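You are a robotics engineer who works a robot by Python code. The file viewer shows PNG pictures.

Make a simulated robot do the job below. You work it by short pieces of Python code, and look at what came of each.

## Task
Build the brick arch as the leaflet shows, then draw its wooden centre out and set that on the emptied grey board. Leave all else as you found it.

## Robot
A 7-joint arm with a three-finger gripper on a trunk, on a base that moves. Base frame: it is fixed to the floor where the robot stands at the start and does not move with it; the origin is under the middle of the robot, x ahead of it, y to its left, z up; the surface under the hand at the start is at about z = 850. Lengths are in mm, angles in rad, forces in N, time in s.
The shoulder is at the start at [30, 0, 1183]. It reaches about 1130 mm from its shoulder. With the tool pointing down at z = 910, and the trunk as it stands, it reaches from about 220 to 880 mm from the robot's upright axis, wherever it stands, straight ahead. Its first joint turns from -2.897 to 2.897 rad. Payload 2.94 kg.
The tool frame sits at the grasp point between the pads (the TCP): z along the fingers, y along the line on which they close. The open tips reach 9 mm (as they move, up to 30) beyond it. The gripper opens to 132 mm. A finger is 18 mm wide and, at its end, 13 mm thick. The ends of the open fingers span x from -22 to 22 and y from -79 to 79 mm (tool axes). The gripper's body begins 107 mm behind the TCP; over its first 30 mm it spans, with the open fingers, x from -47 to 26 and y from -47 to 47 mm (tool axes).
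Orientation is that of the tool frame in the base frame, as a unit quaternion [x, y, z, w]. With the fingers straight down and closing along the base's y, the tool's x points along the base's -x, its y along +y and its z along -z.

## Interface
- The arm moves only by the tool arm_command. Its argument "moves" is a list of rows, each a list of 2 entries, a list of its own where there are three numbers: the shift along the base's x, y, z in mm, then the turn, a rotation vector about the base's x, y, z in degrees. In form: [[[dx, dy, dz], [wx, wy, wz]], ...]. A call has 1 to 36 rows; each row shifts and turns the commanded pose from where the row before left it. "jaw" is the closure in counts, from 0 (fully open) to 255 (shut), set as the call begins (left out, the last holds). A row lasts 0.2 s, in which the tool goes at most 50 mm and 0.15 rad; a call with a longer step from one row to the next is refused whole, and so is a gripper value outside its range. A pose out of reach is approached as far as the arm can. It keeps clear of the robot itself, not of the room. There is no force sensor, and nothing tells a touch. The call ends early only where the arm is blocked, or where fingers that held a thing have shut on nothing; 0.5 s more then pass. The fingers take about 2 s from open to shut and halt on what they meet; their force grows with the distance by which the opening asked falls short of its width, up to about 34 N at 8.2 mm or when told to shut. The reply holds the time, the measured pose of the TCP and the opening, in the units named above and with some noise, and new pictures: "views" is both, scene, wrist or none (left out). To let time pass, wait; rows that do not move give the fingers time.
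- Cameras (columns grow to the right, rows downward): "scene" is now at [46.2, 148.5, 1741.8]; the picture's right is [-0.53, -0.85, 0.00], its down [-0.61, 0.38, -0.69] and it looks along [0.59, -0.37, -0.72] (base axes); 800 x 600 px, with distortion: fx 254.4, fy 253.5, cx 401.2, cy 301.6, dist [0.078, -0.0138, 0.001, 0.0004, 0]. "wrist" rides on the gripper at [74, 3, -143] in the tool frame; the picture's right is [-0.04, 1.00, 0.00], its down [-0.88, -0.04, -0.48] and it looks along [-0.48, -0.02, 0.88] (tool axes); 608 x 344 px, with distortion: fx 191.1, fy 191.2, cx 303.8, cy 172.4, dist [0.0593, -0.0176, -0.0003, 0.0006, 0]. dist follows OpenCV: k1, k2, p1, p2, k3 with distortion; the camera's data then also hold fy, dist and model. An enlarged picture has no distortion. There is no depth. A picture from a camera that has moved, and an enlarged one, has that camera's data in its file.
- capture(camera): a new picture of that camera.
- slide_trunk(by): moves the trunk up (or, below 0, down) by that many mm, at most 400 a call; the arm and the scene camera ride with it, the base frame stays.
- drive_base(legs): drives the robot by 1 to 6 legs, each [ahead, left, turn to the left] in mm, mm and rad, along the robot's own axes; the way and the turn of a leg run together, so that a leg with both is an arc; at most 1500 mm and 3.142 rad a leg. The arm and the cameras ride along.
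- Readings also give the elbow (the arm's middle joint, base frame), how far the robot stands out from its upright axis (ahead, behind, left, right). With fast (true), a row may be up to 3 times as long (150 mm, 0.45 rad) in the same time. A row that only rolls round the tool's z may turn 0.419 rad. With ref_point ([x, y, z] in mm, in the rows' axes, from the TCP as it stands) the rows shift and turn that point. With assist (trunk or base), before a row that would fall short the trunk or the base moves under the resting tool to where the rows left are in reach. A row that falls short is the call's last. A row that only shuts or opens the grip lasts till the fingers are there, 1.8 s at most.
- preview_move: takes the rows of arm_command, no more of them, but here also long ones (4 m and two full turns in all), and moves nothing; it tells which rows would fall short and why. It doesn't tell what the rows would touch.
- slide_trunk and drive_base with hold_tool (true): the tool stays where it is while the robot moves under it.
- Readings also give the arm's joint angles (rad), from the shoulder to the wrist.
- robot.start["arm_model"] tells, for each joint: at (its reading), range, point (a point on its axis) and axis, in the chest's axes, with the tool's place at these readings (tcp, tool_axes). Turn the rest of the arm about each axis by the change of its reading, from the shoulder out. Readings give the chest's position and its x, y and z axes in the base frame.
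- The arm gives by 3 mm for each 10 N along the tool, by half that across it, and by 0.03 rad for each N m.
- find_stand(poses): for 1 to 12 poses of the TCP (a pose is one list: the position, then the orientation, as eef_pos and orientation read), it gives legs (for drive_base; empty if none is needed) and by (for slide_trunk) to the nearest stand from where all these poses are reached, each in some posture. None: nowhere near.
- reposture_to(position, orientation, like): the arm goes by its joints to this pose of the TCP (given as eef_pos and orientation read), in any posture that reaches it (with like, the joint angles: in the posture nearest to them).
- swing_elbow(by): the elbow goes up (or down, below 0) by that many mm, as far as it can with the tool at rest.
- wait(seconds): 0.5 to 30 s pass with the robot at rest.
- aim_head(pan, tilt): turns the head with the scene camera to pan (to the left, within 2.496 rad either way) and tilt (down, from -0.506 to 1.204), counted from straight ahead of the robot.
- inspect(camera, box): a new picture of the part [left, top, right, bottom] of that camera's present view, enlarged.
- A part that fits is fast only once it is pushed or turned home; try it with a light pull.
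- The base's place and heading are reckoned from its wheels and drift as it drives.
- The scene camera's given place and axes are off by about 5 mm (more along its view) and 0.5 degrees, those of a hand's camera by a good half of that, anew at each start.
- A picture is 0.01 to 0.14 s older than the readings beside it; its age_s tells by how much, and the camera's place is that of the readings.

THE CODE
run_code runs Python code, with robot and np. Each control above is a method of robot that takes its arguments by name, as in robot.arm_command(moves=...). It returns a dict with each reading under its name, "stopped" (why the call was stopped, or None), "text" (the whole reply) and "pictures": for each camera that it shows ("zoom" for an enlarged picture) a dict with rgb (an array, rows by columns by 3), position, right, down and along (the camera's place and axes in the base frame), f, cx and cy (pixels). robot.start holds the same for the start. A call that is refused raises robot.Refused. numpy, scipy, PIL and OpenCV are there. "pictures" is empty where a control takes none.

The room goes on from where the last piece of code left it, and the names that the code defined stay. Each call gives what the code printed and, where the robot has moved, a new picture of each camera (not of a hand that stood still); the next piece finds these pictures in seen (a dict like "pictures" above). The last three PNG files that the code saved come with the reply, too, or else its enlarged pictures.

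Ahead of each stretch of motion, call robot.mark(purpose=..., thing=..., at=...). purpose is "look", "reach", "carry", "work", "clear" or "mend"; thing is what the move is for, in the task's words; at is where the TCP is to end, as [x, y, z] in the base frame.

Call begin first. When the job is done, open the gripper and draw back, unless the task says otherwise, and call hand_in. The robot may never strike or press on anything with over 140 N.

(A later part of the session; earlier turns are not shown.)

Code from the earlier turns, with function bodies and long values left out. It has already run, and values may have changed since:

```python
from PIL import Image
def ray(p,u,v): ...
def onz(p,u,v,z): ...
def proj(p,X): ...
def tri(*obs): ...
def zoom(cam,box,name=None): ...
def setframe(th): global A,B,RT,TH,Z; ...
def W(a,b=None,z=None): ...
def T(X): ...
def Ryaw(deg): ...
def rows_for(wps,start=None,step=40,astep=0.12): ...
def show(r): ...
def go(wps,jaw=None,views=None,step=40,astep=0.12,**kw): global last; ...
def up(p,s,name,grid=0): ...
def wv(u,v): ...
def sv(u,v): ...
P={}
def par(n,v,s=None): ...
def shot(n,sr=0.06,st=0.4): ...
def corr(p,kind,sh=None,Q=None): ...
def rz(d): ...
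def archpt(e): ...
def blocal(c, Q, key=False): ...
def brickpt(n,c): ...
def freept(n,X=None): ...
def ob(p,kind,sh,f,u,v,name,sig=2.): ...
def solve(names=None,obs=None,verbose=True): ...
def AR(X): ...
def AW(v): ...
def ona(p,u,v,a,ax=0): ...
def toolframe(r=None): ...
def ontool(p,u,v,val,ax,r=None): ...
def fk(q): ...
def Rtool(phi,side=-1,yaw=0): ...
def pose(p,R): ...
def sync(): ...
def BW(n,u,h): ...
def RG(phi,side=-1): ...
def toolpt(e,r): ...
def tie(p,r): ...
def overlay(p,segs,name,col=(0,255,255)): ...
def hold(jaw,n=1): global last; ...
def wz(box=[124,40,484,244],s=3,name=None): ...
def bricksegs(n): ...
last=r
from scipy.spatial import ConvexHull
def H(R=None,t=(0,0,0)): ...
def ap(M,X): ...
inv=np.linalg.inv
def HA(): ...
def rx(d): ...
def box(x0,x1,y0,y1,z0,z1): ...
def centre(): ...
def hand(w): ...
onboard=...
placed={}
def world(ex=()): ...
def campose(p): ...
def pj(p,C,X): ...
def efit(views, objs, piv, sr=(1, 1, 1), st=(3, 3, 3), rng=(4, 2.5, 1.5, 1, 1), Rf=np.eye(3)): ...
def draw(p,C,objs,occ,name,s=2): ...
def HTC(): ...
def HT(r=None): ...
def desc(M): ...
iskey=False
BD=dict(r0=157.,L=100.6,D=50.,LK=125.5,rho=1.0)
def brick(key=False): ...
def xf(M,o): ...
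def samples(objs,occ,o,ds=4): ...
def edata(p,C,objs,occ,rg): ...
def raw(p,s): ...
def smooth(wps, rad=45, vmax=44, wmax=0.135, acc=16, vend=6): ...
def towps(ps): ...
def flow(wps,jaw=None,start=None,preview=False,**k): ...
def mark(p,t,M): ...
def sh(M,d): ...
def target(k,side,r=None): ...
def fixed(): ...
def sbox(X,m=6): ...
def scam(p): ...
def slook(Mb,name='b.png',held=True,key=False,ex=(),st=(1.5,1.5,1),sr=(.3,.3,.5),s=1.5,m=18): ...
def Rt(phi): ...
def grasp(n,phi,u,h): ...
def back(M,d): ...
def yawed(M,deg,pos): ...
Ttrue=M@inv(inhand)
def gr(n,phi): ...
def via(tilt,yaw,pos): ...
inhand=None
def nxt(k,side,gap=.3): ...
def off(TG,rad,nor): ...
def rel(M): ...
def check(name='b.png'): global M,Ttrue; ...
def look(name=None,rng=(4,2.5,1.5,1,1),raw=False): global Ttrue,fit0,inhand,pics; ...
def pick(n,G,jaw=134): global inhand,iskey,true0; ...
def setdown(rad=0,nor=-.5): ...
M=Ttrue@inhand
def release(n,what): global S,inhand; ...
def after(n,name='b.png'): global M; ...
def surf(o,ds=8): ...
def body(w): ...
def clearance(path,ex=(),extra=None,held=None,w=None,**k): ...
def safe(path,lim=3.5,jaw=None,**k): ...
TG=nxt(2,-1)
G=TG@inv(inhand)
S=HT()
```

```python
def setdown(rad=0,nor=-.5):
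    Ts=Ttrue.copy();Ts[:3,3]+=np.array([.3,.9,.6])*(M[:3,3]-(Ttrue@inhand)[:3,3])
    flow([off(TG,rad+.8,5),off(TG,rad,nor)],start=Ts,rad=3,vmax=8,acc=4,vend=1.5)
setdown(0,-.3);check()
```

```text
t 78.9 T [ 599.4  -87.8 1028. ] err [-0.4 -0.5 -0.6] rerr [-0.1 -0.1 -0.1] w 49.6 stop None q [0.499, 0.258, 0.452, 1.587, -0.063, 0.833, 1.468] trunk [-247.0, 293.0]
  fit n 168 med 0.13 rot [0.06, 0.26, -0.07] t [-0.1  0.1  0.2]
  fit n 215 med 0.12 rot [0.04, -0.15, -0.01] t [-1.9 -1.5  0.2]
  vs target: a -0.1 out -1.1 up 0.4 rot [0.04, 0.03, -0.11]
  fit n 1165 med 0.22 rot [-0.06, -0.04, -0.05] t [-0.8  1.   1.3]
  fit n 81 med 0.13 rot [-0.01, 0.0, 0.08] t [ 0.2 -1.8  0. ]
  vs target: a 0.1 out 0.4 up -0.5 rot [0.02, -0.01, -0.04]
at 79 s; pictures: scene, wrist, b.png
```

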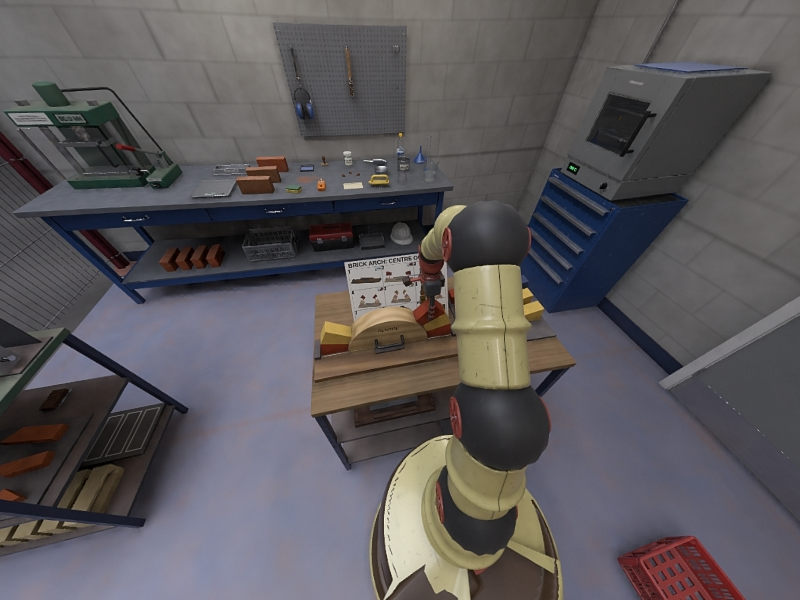

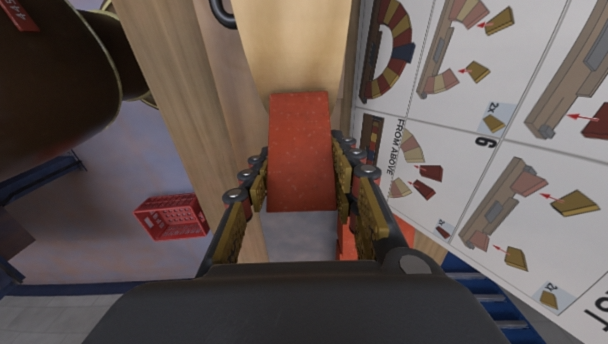

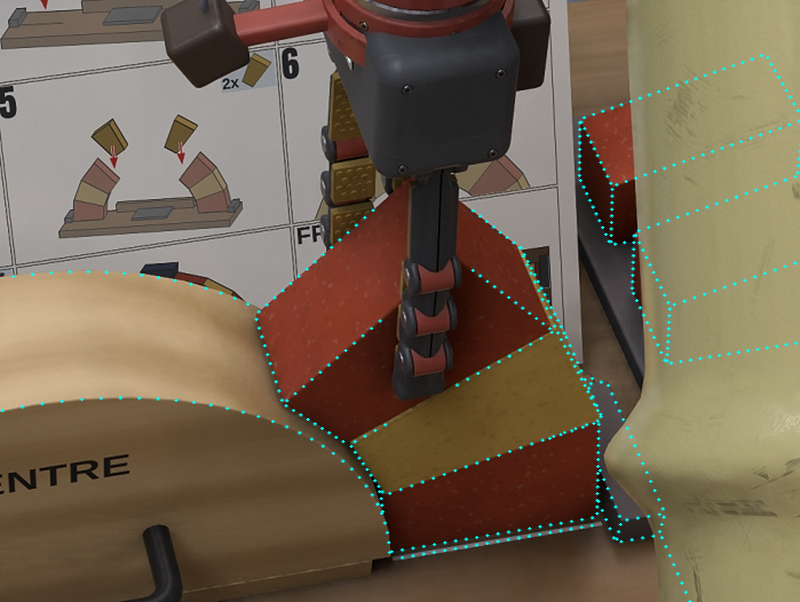

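```python
release('R2','red brick')
G=gr('B20',30);mark('reach','red brick',G)
path=[sh(S,[0,0,100]),via(12,0,[50,-300,235]),sh(G,[0,0,125]),sh(G,[0,0,66])]
flow(path+[G],preview=True)
safe(path,rad=[35,70,35])
look();print(desc(Ttrue),desc(G))
after('R2')
```

```text
t 80.1 T [ 600.6  -88.9 1028.8] err [ 0.9 -1.6  0.2] rerr [-0.1 -0.1 -0.1] w 63.3 stop None q [0.499, 0.262, 0.45, 1.583, -0.063, 0.834, 1.466] trunk [-247.0, 293.0]
13 every row is in reach
clear  f2/R2:5,5 f1/R2:9 f2/R2:18,32,49,61 f2/leaf:55,38 f2/B20:34 f2/B30:15,6
t 83.0 T [ 690.5 -315.6  969.4] err [-1.   0.5 -0.9] rerr [-0.2 -0.1 -0.1] w 63.3 stop None q [0.956, 0.988, 0.201, 0.836, 0.426, 1.44, 0.836] trunk [-247.0, 293.0]
  fit n 880 med 0.28 rot [0.19, 0.14, -0.09] t [-1.8  0.3  0.7]
t [ 119.3 -386.6   97.8] r [-110.63, -110.79, -29.43] t [ 118.5 -386.8   33.3] r [-110.4, -110.4, -29.58]
  fit n 1490 med 0.22 rot [-0.11, 0.04, -0.09] t [-0.5  0.9  1.1]
  fit n 121 med 0.13 rot [0.19, -0.02, 0.03] t [-0.  -0.4 -0.4]
  vs target: a 0.1 out 0.4 up -0.9 rot [0.19, -0.03, 0.02]
at 83 s; pictures: scene, wrist, b.png
```

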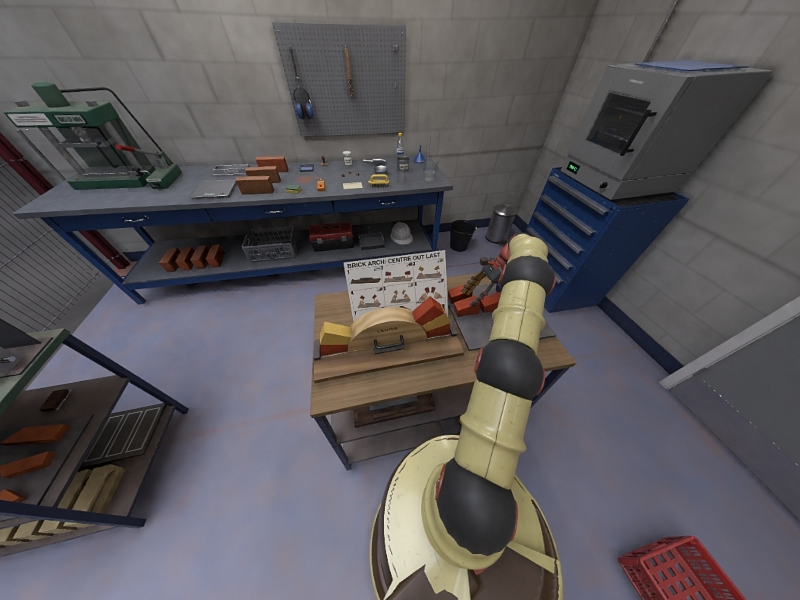

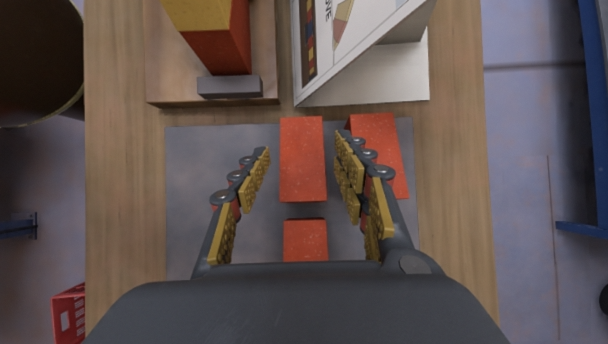

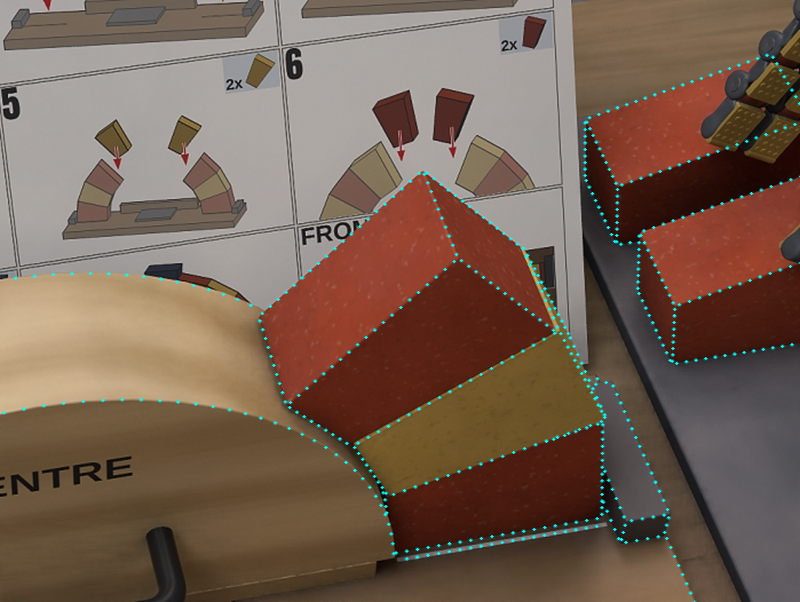

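```python
BD['r0']=159.2
pick('B20',G)
TG=nxt(2,1);G=TG@inv(inhand);S=HT()
mark('carry','red brick',G)
safe([sh(S,[-4,0,85]),via(22,20,[-60,-350,200]),via(14,60,[-100,-190,220]),via(8,100,[-100,-30,230]),via(2,150,[-65,125,235]),sh(G,[0,12,62]),off(TG,8,14)],rad=[40,100,100,100,60,30])
check()
```

```text
t 84.4 T [ 690.2 -315.8  904.6] err [ 0.5 -0.  -0.4] rerr [ 0.3 -0.1  0.2] w 63.3 stop None q [0.96, 1.07, 0.22, 0.805, 0.435, 1.384, 0.803] trunk [-247.0, 293.0]
t 85.7 T [ 690.7 -315.5  904.5] err [ 1.   0.2 -0.5] rerr [0.2 0.1 0.1] w 49.6 stop None q [0.96, 1.073, 0.218, 0.801, 0.435, 1.389, 0.805] trunk [-247.0, 293.0]
  fit n 167 med 0.14 rot [-0.1, 0.2, 0.03] t [ 0.7 -0.4  1.7]
  fit n 444 med 0.21 rot [0.24, 0.27, -0.06] t [-0.9  1.7  0.6]
brick now t [ 118.4 -329.1  -12.7] r [0.39, -0.12, -0.03] was t [ 118.5 -329.7  -11.7] r [0.0, 0.0, 0.0]
inhand 30.187756237945393 [27.9 -0.  67.9]
clear  f2/B30:10,12,24,55 brick/R2:59 brick/R1:49 brick/R2:44 f2/R1:51,46,36 brick/R1:36 brick/R2:26,26,36,39,46 brick/centre:45,44,41,40 f1/centre:41 brick/centre:44,43,38,28,31,42,41,22,10
t 92.9 T [ 599.9  229.3 1042.8] err [-1.6  0.   0.1] rerr [0.1 0.2 0.2] w 49.6 stop None q [0.005, 0.314, 0.422, 1.492, 0.059, 0.897, -1.267] trunk [-247.0, 293.0]
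  fit n 168 med 0.12 rot [0.02, -0.22, -0.03] t [-0.1  0.1  0. ]
  fit n 143 med 0.18 rot [0.02, -0.28, 0.01] t [-1.6  3.3  0.1]
  vs target: a 0.7 out 5.6 up 15.4 rot [-0.34, -0.54, -0.04]
  fit n 816 med 0.18 rot [0.17, -0.1, 0.06] t [-1.2  0.6  2.1]
  fit n 92 med 0.2 rot [0.04, -0.01, 0.2] t [ 0.1  0.9 -0.6]
  vs target: a 0.5 out 6.1 up 14.4 rot [-0.39, -0.64, 0.13]
at 93 s; pictures: scene, wrist, b.png
```

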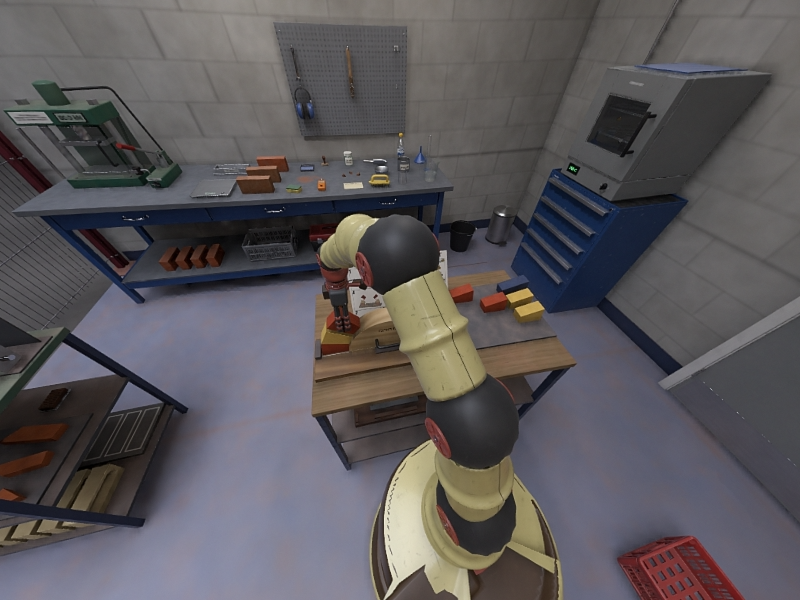

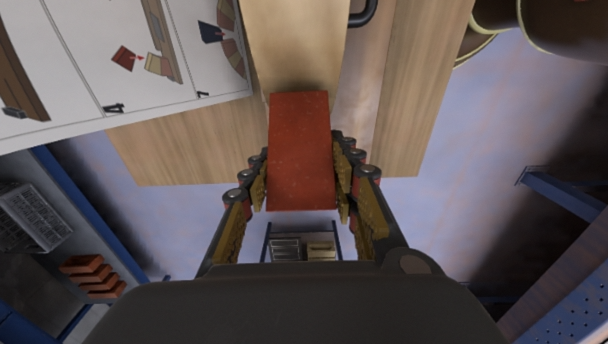

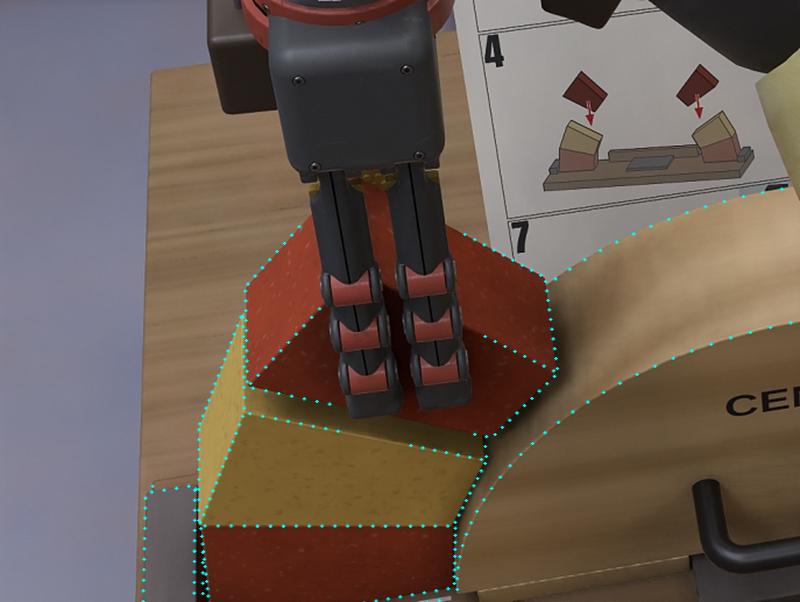

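```python
setdown(0,-.5);check()
z=zoom('wrist',[60,0,270,125]);Image.fromarray(z['rgb']).rotate(-90,expand=True).save('a.png')
```

```text
t 94.0 T [ 600.9  233.4 1027.9] err [0.8 0.7 1.3] rerr [-0.  -0.1 -0.3] w 49.6 stop None q [-0.003, 0.325, 0.436, 1.494, 0.049, 0.864, -1.244] trunk [-247.0, 293.0]
  fit n 168 med 0.12 rot [0.03, -0.0, -0.03] t [0.1 0.1 0. ]
  fit n 145 med 0.21 rot [0.01, -0.33, -0.0] t [-0.2  4.  -0.2]
  vs target: a 0.7 out -0.1 up 1.9 rot [0.26, 0.17, -0.2]
  fit n 836 med 0.19 rot [0.11, -0.12, 0.01] t [-0.9  0.6  1.7]
  fit n 90 med 0.2 rot [0.09, -0.0, 0.12] t [ 0.1  0.8 -0.5]
  vs target: a 0.6 out 0.4 up 1.0 rot [0.18, 0.11, -0.1]
at 94 s; pictures: scene, wrist, b.png, a.png
```

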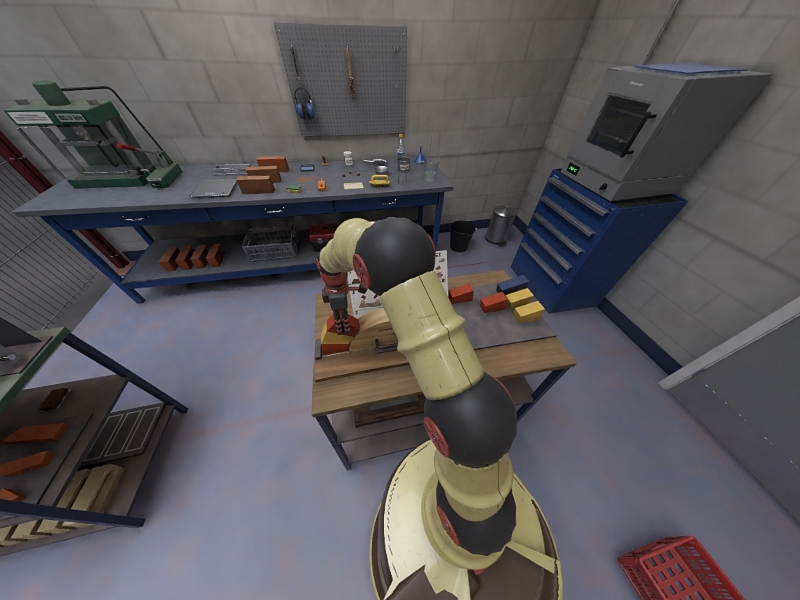

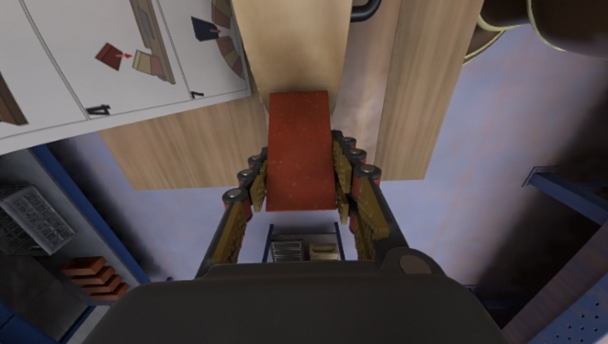

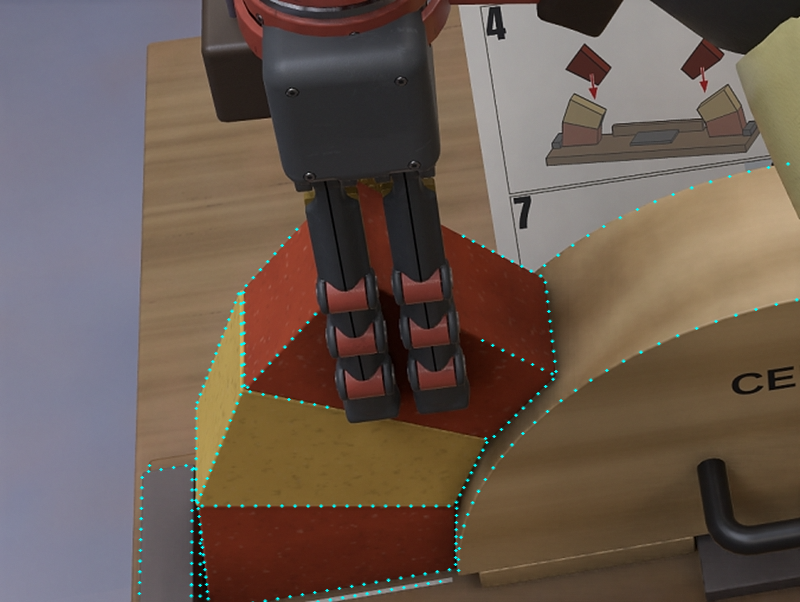

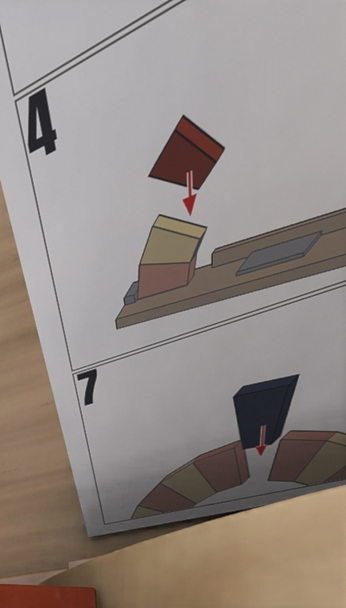

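```python
release('L2','red brick')
G=gr('B12',40);mark('reach','yellow brick',G)
safe([sh(S,[0,0,100]),via(2,145,[-20,100,268]),via(15,80,[-35,-30,270]),via(40,0,[-4,-213,270])],rad=[35,60,100])
after('L2',None)
def scenefit(rng=(6,4,2.5,1.5,1,1),sr=(.2,.2,.2),st=(3,3,3)):
    ps=[zoom('scene',sbox([[-95,290,0],[-95,-290,0],[60,0,270],[80,-290,0],[80,290,0]]))];C=scam(ps[0])
    return ps[0],C,efit([(p,C,[]) for p in ps],world(),[28,0,50],sr=sr,st=st,rng=rng)
_,_,dS0=scenefit()
v=W(40,-420,0);r=robot.drive_base(legs=[[float(v[0]),float(v[1]),0]]);last=r;print(r['text'])
p,C,dS1=scenefit((12,8,6,4,2.5,1.5,1,1),(.2,.2,1),(10,10,3));print(desc(dS0),desc(dS1))
draw(p,inv(dS1)@C,world(),[],'b.png',1.5)
```

```text
t 94.8 T [ 600.8  232.9 1027.3] err [0.6 0.2 0.7] rerr [-0.1 -0.  -0.3] w 63.3 stop None q [-0.003, 0.328, 0.436, 1.491, 0.047, 0.864, -1.244] trunk [-247.0, 293.0]
clear  f1/L2:6,6,9 f2/L2:23,27,36,42,48,56,61,62,61,61,73 f1/R2:70,65 f2/centre:72,66 f1/R2:62,59,56,49 f2/R2:41,30,25,34,42,46
t 101.6 T [ 569.6 -143.7 1139.4] err [ 0.6 -1.5 -1.6] rerr [-0.   0.3  0.4] w 63.3 stop None q [0.892, 0.372, 0.326, 1.438, 0.585, 1.44, 0.815] trunk [-247.0, 293.0]
  fit n 1273 med 0.28 rot [-0.09, -0.01, -0.09] t [-0.3  1.1  0.7]
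  fit n 157 med 0.17 rot [0.22, 0.0, 0.1] t [ 0.4 -0.5 -0.3]
  vs target: a 0.2 out -0.0 up 0.8 rot [-0.22, -0.05, 0.08]
  fit n 1155 med 0.22 rot [-0.11, 0.04, -0.1] t [-0.4  1.1  1. ]
t: 104.8
eef_pos: [379.1, -736.6, 1141.0]
orientation: [0.771, 0.538, 0.278, -0.197]
width: 63.3
joint angles: [0.888, 0.368, 0.328, 1.443, 0.585, 1.436, 0.815]
elbow: [83.2, -606.7, 1539.9]
trunk travel left (down, up): [-247.0, 293.0]
robot x, y, heading: [-105.8, -403.5, -0.005]
stands out: [540.0, 290.0, 271.0, 552.0]
chest position: [-102.0, -410.4, 1182.1]
chest axes: [[1.0, -0.0077, -0.0038], [0.0078, 1.0, 0.0018], [0.0038, -0.0019, 1.0]]
head pan, tilt: [-0.559, 0.806]
  fit n 1064 med 0.23 rot [-0.22, 0.09, -0.53] t [ 3.2 -1.6  1.2]
t [-0.5  1.1  1. ] r [-0.11, 0.04, -0.1] t [ 3.2 -1.6  1.3] r [-0.22, 0.09, -0.53]
at 105 s; pictures: scene, wrist, b.png
```

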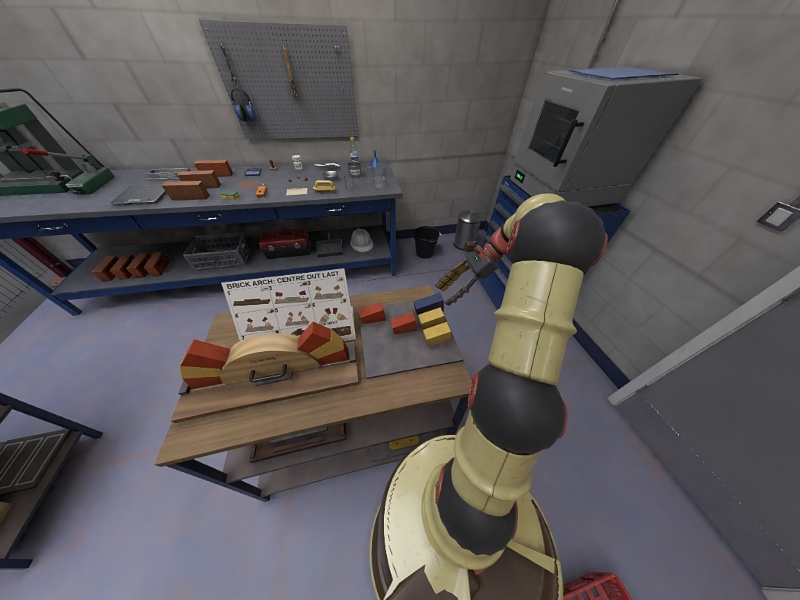

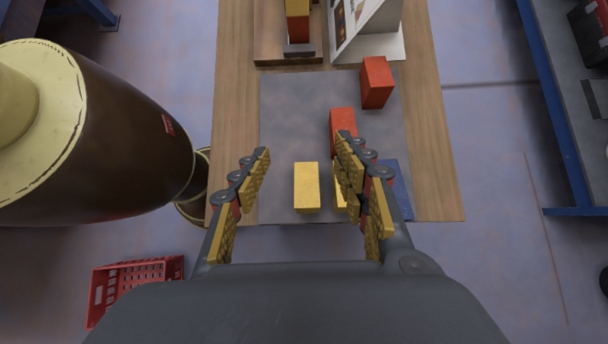

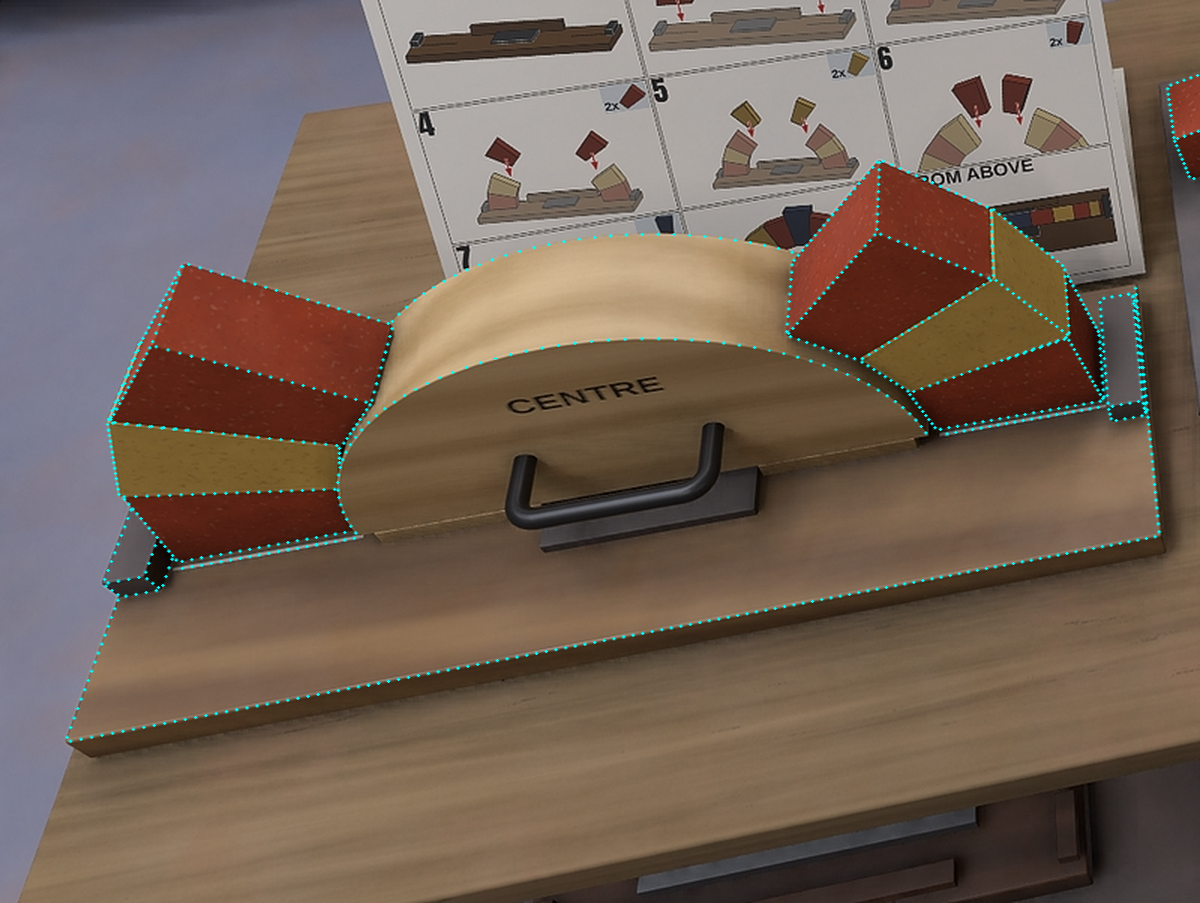

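```python
P['a0']+=3.7;P['b0']-=2.7;P['yaw']-=.43
look(rng=(6,4,2.5,1.5,1,1));print(Ttrue[:3,3]-HT()[:3,3])
GK=grasp('B32',65,84,43)
for X in(G,gr('B22',40),gr('B30',50),GK): flow([X],preview=True)
safe([sh(G,[0,0,68])])
look('a.png');print(desc(Ttrue),desc(G))
clearance([G],S0=Ttrue)
```

```text
fit n 1448 med 0.2 rot [0.23, -0.01, 0.17] t [-0.1  2.8 -0.4]
[ 0.1 -2.8  0.4]
8 every row is in reach
8 every row is in reach
11 every row is in reach
9 every row is in reach
clear  f2/B32:116 f2/B12:96 f2/B22:67,39,19 f2/B12:11
t 106.5 T [ 608.1 -567.3  971.2] err [-0.2 -2.5 -1.2] rerr [0.1 0.1 0. ] w 63.3 stop None q [0.897, 0.534, 0.454, 1.435, 0.63, 1.204, 0.642] trunk [-247.0, 293.0]
  fit n 944 med 0.15 rot [0.01, -0.02, 0.11] t [ 0.   2.6 -0.7]
t [  36.3 -637.8  100.9] r [-104.15, -103.94, -37.86] t [  36.5 -632.7   33.5] r [-104.09, -104.09, -37.89]
clear  f2/B22:3,2,2,2
at 107 s; pictures: scene, wrist, a.png
```

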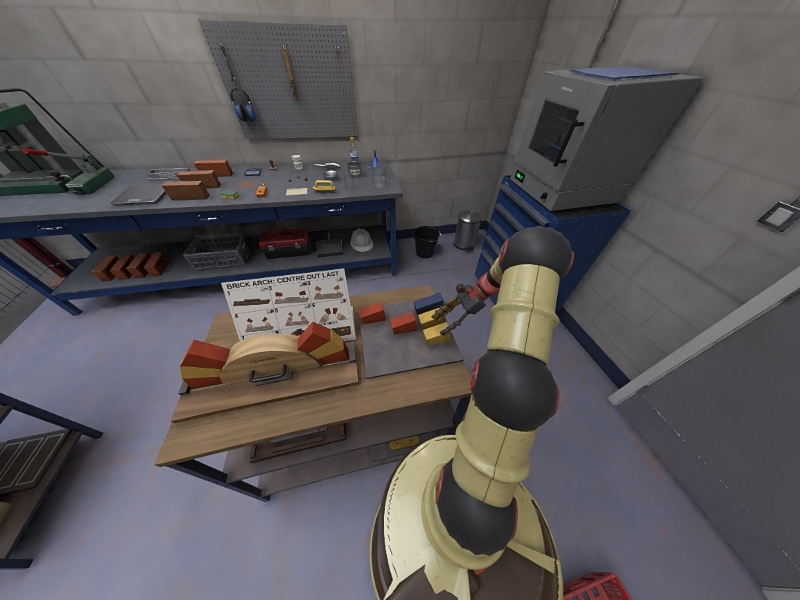

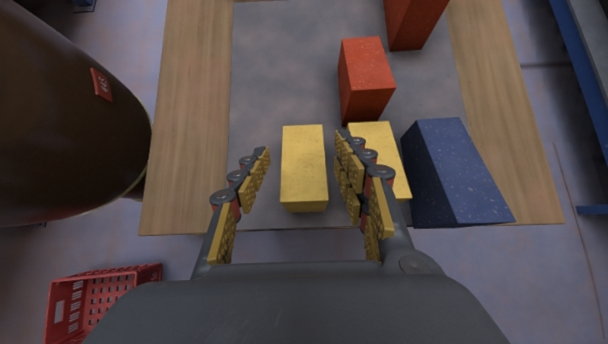

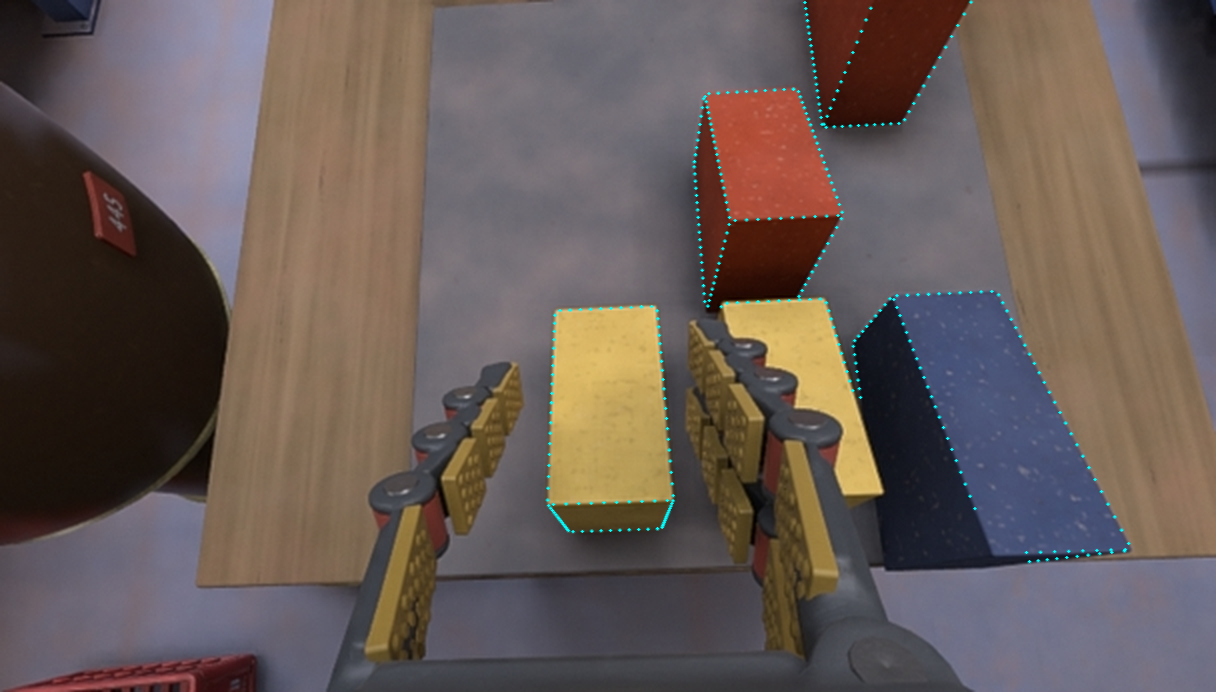

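```python
P['b0']+=2.2;P['yaw']+=.08;P['a0']-=.9
pick('B12',sh(G,[-.6,0,0]))
TG=nxt(3,-1);G=TG@inv(inhand);S=HT()
mark('carry','yellow brick',G)
safe([sh(S,[-3,0,80]),via(22,0,[22,-400,255]),via(0,0,[28,-190,285]),off(TG,34,30),off(TG,10,12)],rad=[35,100,50,12])
check()
```

```text
t 108.5 T [ 607.1 -561.4  904.3] err [-0.7  0.8  0.5] rerr [ 0.   0.1 -0.1] w 63.3 stop None q [0.888, 0.623, 0.496, 1.4, 0.66, 1.122, 0.583] trunk [-247.0, 293.0]
t 109.9 T [ 607.1 -561.7  904.4] err [-0.6  0.4  0.6] rerr [-0.   0.2 -0.1] w 49.6 stop None q [0.888, 0.625, 0.494, 1.4, 0.66, 1.124, 0.585] trunk [-247.0, 293.0]
  fit n 264 med 0.13 rot [-0.03, 0.17, -0.13] t [ 0.1 -0.8  0.1]
  fit n 412 med 0.13 rot [-0.06, 0.04, 0.01] t [-1.2  0.9  0.2]
brick now t [  36.3 -573.5  -11.8] r [0.19, -0.0, 0.04] was t [  36.5 -573.7  -11.7] r [0.0, 0.0, 0.0]
inhand 40.02782452795149 [16.3 -0.  72.3]
clear  f2/B22:11,12,21 brick/B21:38,46 f2/B21:61,84,107 brick/leaf:112 brick/R0:93 brick/R1:79,52 brick/R2:39,12,14,25,20,12
t 114.7 T [ 604.1  -38.4 1081.4] err [ 0.4 -0.6  0.8] rerr [ 0.3 -0.1  0.1] w 49.6 stop None q [-0.309, 0.476, 0.274, 1.33, -0.133, 1.148, 2.286] trunk [-247.0, 293.0]
  fit n 266 med 0.18 rot [0.06, -0.37, 0.04] t [ 0.1 -0.   0.2]
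  fit n 242 med 0.14 rot [0.13, -0.14, -0.15] t [-0.6 -0.9  1.8]
  vs target: a 0.8 out 8.9 up 11.4 rot [-0.16, -0.08, 0.23]
  fit n 1075 med 0.3 rot [-0.25, 0.12, -0.23] t [ 0.5 -1.3  1.4]
  fit n 106 med 0.18 rot [0.27, -0.2, -0.2] t [-0.1 -1.5 -0.1]
  vs target: a 0.9 out 9.6 up 10.4 rot [0.11, -0.06, -0.05]
at 115 s; pictures: scene, wrist, b.png
```

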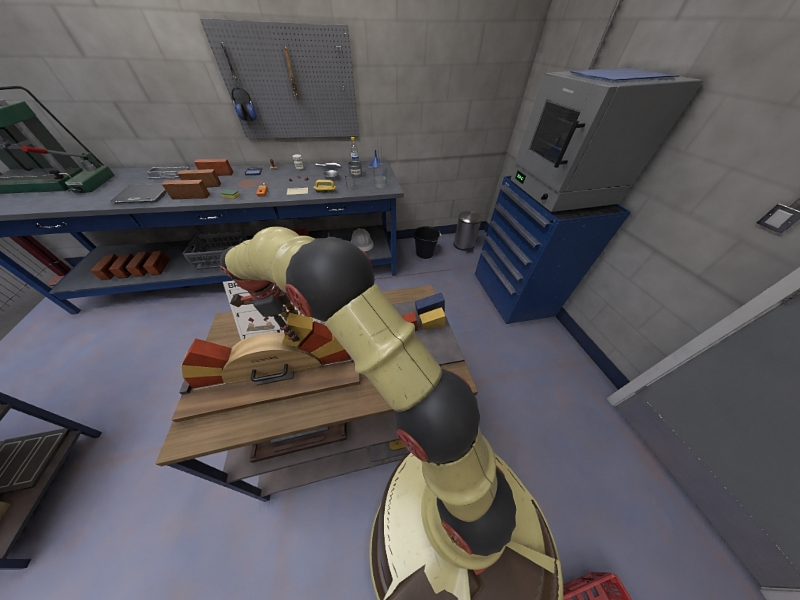

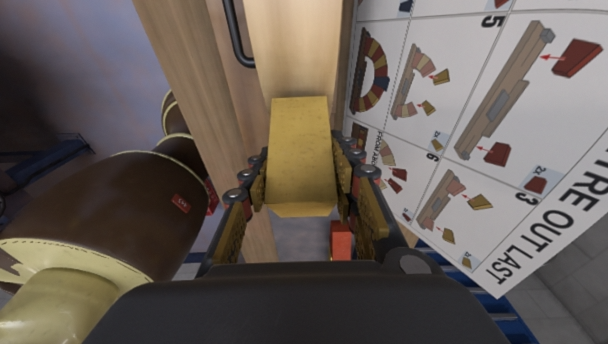

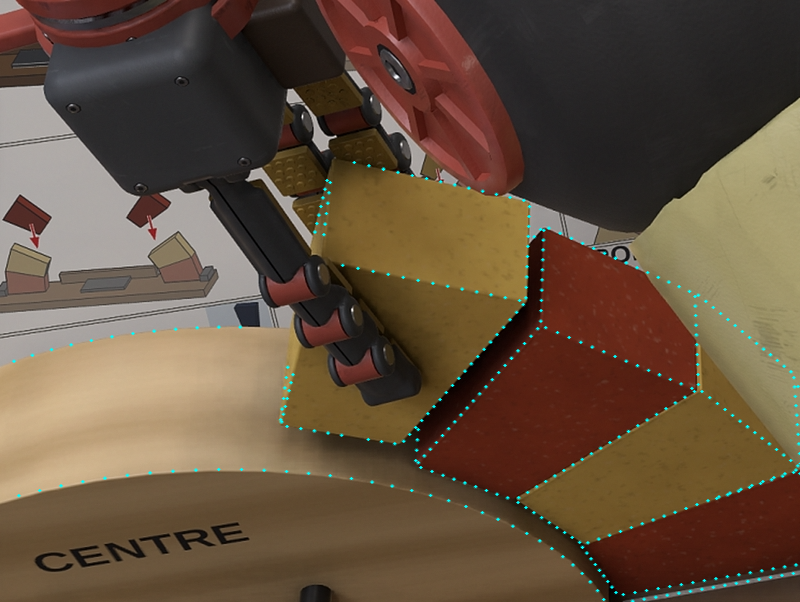

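```python
def setdown(rad=0,nor=-.5,mid=(2.5,3)):
    Ts=Ttrue.copy();Ts[:3,3]+=np.array([.3,.9,.6])*(M[:3,3]-(Ttrue@inhand)[:3,3])
    flow([off(TG,rad+mid[0],nor+mid[1]),off(TG,rad,nor)],start=Ts,rad=3,vmax=8,acc=4,vend=1.5)
setdown(0,-.2);check()
```

```text
t 115.7 T [ 604.8  -39.5 1066.9] err [ 1.7  0.9 -0.2] rerr [-0.5 -0.4  0.1] w 49.6 stop None q [-0.311, 0.48, 0.288, 1.342, -0.143, 1.121, 2.297] trunk [-247.0, 293.0]
  fit n 267 med 0.13 rot [0.08, -0.41, 0.03] t [ 0.  -0.   0.3]
  fit n 245 med 0.14 rot [-0.07, -0.15, -0.22] t [ 1.3 -0.1  0.8]
  vs target: a 0.3 out 0.1 up 0.7 rot [-0.32, -0.35, -0.14]
  fit n 1042 med 0.27 rot [-0.19, 0.05, -0.17] t [ 0.6 -1.3  1.3]
  fit n 102 med 0.2 rot [0.17, -0.21, -0.21] t [ 0.4 -0.1 -0.1]
  vs target: a 0.9 out -0.0 up 0.8 rot [-0.16, -0.33, -0.44]
at 116 s; pictures: scene, wrist, b.png
```

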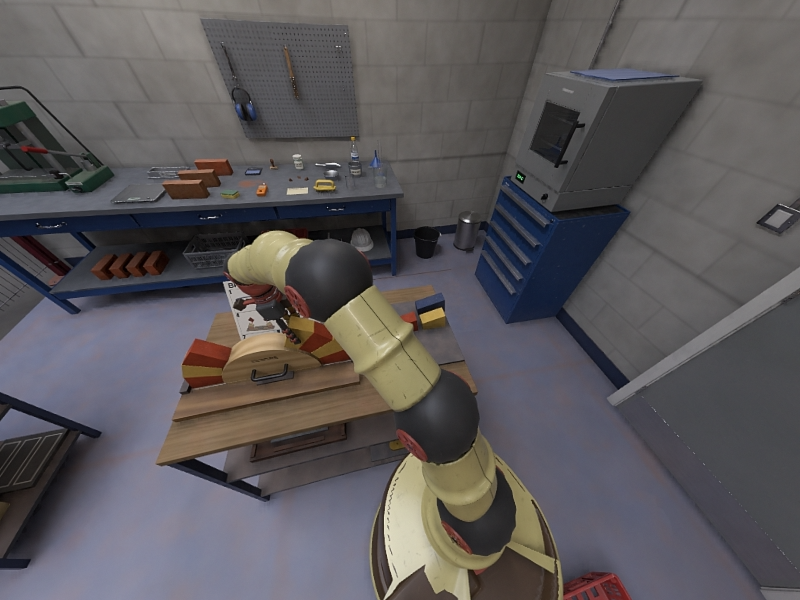

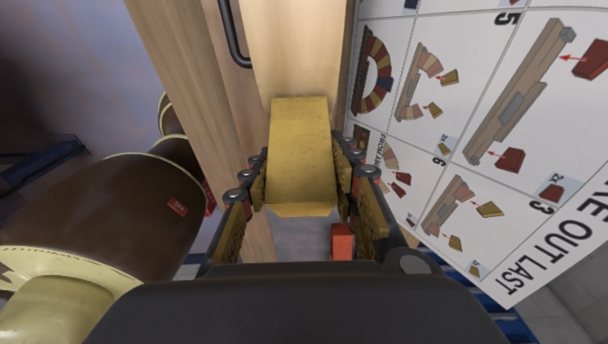

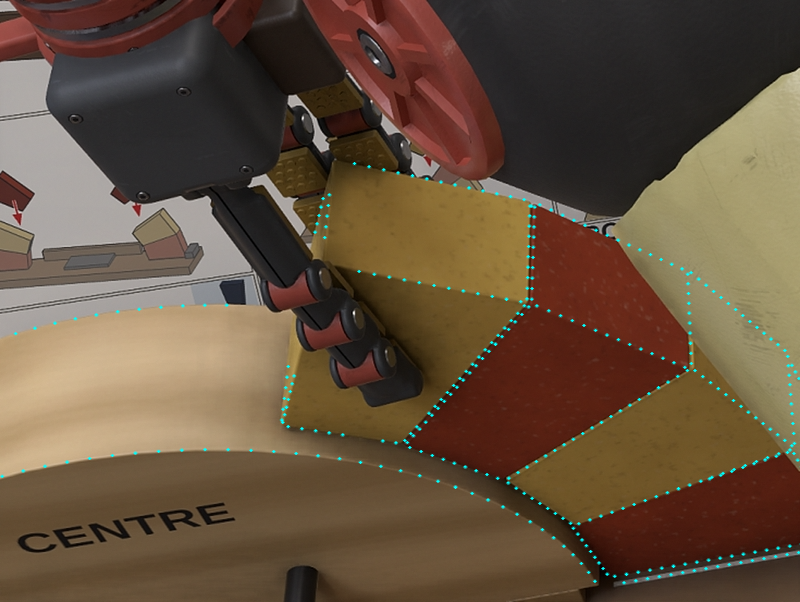

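```python
release('R3','yellow brick')
G=gr('B22',40);mark('reach','yellow brick',G)
safe([sh(S,[0,0,105]),via(12,0,[60,-330,275]),sh(G,[0,0,130]),sh(G,[0,0,68])],rad=[35,100,40])
look();print(desc(Ttrue),desc(G))
after('R3')
```

```text
t 116.7 T [ 603.3  -41.2 1066. ] err [ 0.2 -0.7 -1.1] rerr [-0.5 -0.2  0.2] w 63.2 stop None q [-0.312, 0.483, 0.288, 1.34, -0.143, 1.121, 2.299] trunk [-247.0, 293.0]
clear  f2/R3:5,6,9,26,38,53 f2/R2:71,89 f2/leaf:89,86,89 f2/B21:93 f1/B21:84 f2/B21:80 f2/B32:64,39,19,11
t 121.6 T [ 690.2 -561.3  973.8] err [-0.1  1.8  1.4] rerr [0.2 0.4 0.2] w 63.2 stop None q [0.826, 0.695, 0.382, 1.218, 0.637, 1.285, 0.766] trunk [-247.0, 293.0]
  fit n 703 med 0.19 rot [0.06, -0.01, 0.1] t [-0.7  0.3  0.1]
t [ 119.1 -631.2  102.7] r [-103.92, -103.88, -37.56] t [ 118.5 -632.7   33.5] r [-104.09, -104.09, -37.89]
  fit n 1253 med 0.26 rot [-0.17, 0.03, -0.17] t [ 0.5 -1.5  1.4]
  fit n 151 med 0.14 rot [0.03, -0.03, 0.22] t [-0.1  0.4 -0.7]
  vs target: a 0.8 out -0.8 up 0.7 rot [0.03, -0.19, 0.12]
at 122 s; pictures: scene, wrist, b.png
```

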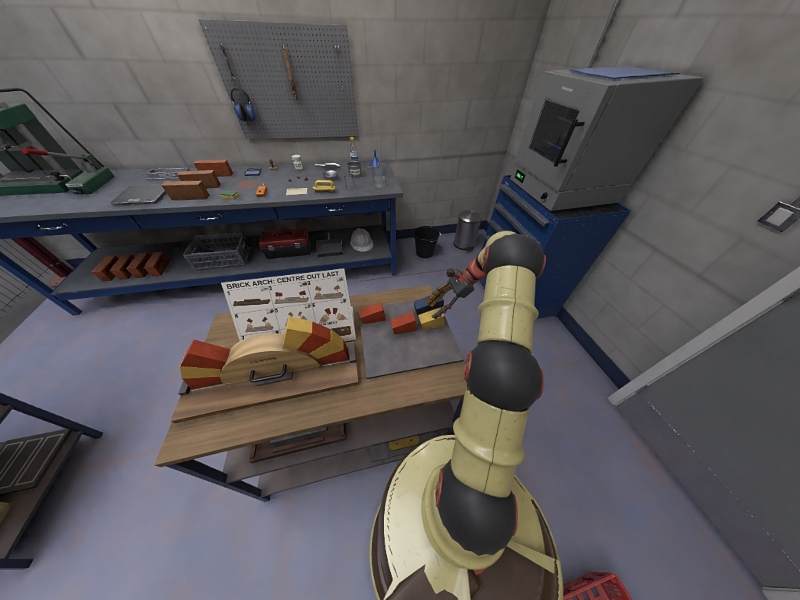

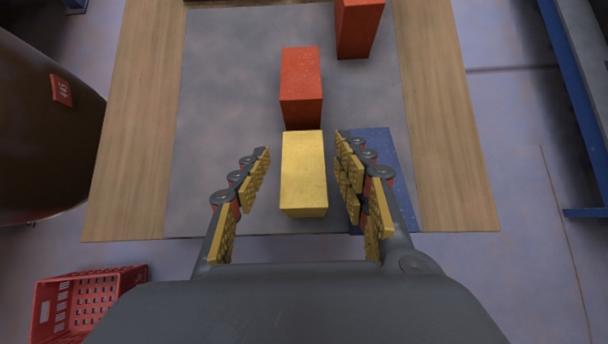

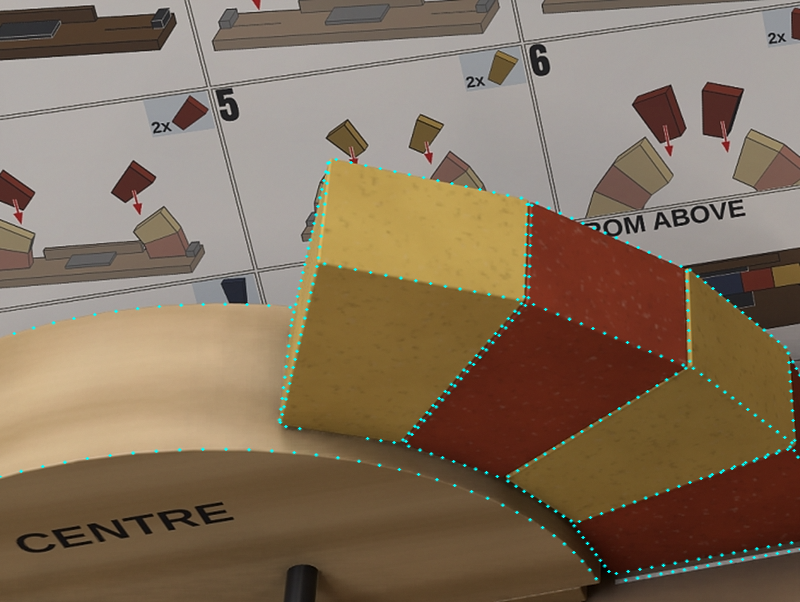

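```python
pick('B22',sh(G,[-.4,0,0]))
TG=nxt(3,1,-.2);G=TG@inv(inhand);S=HT()
path=[sh(S,[-5,0,90]),via(28,20,[-30,-430,205]),via(14,65,[-105,-220,250]),via(5,115,[-100,-50,265]),via(-3,160,[-50,85,270]),off(TG,34,30),off(TG,11,12)]
flow(path,preview=True)
mark('carry','yellow brick',G)
safe(path,rad=[35,100,100,100,50,15])
check()
```

```text
t 122.9 T [ 688.4 -563.6  902.4] err [-0.8 -0.9 -2.1] rerr [ 0.1  0.  -0.4] w 63.2 stop None q [0.833, 0.782, 0.417, 1.185, 0.661, 1.21, 0.703] trunk [-247.0, 293.0]
t 124.4 T [ 689.5 -563.   903.7] err [ 0.3 -0.3 -0.8] rerr [ 0.  -0.5 -0.4] w 49.8 stop None q [0.831, 0.777, 0.419, 1.19, 0.665, 1.203, 0.698] trunk [-247.0, 293.0]
  fit n 263 med 0.17 rot [0.26, 0.07, -0.19] t [ 0.  -0.3 -0. ]
  fit n 274 med 0.12 rot [-0.08, -0.13, 0.08] t [-0.2  0.4 -0.8]
brick now t [ 118.3 -573.9  -11.3] r [0.23, -0.25, -0.03] was t [ 118.5 -573.7  -11.7] r [0.0, 0.0, 0.0]
inhand 40.15289818083852 [16.2 -0.  72.8]
32 every row is in reach
clear  f2/B32:10,12,19 brick/B21:23,34,49 f2/B21:67,84 f2/R2:101 brick/R1:80 brick/R0:70 f2/R3:62 f2/R1:53 f2/R2:49 brick/R3:47 brick/R2:41 brick/R3:32,32,32,28,40 f1/R3:52,56 brick/centre:55,49,41,32,36,40 f2/L2:32 brick/L2:20,12
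t 132.0 T [ 606.   177.1 1082.9] err [0.9 0.6 0.3] rerr [-0.  -0.  -0.2] w 49.8 stop None q [-0.447, 0.703, 0.241, 0.963, 0.124, 1.117, -0.82] trunk [-247.0, 293.0]
  fit n 265 med 0.15 rot [0.15, -0.52, 0.12] t [ 0.3 -0.1 -0.3]
  fit n 142 med 0.16 rot [-0.04, -0.43, -0.1] t [1.2 1.8 1. ]
  vs target: a 0.6 out 10.0 up 12.5 rot [-0.53, -0.03, -0.32]
  fit n 740 med 0.23 rot [0.18, -0.02, -0.04] t [ 0.4 -2.2  1.3]
  fit n 70 med 0.22 rot [-0.16, -0.19, 0.4] t [ 0.8  0.5 -0.1]
  vs target: a -0.5 out 10.2 up 12.2 rot [-0.37, -0.21, 0.08]
at 132 s; pictures: scene, wrist, b.png
```

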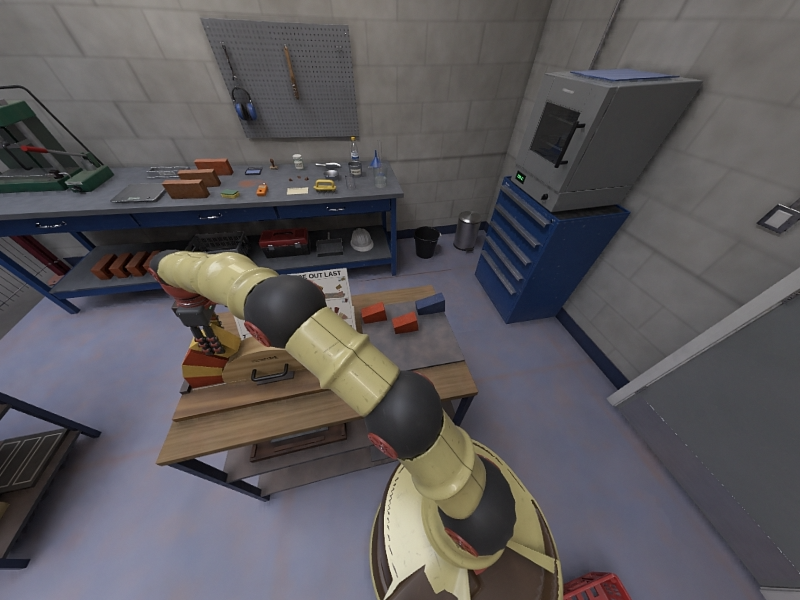

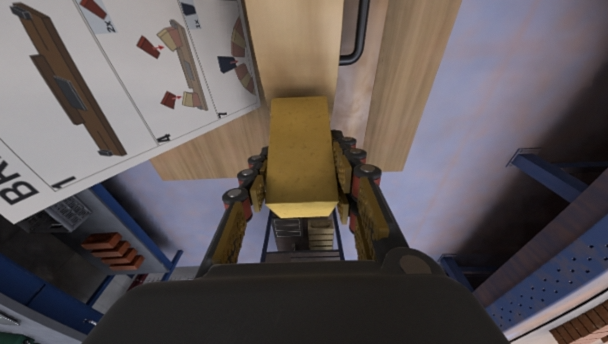

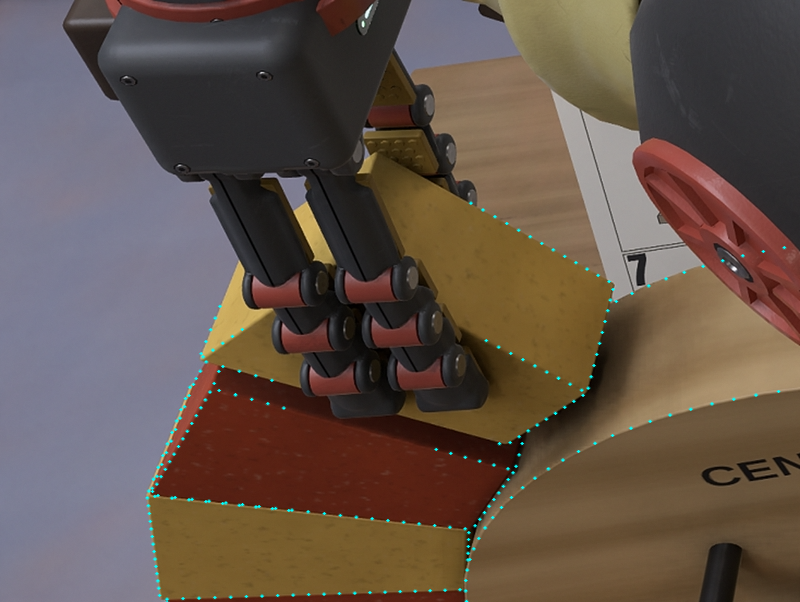

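```python
setdown(0,-.5);check()
```

```text
t 133.4 T [ 604.7  179.5 1067.2] err [-1.2 -1.2  0.4] rerr [0.4 0.  0.2] w 49.8 stop None q [-0.454, 0.717, 0.248, 0.962, 0.117, 1.098, -0.822] trunk [-247.0, 293.0]
  fit n 264 med 0.14 rot [0.14, -0.59, 0.09] t [ 0.2 -0.1 -0.2]
  fit n 171 med 0.16 rot [-0.03, -0.46, -0.07] t [0.8 1.9 0.3]
  vs target: a 1.2 out 0.2 up 0.8 rot [-0.46, -0.2, 0.07]
  fit n 754 med 0.22 rot [0.13, 0.05, -0.06] t [ 0.4 -2.   1.2]
  fit n 74 med 0.29 rot [-0.21, -0.23, 0.38] t [0.3 1.1 0. ]
  vs target: a 0.6 out 0.8 up 0.1 rot [-0.26, -0.34, 0.49]
at 133 s; pictures: scene, wrist, b.png
```

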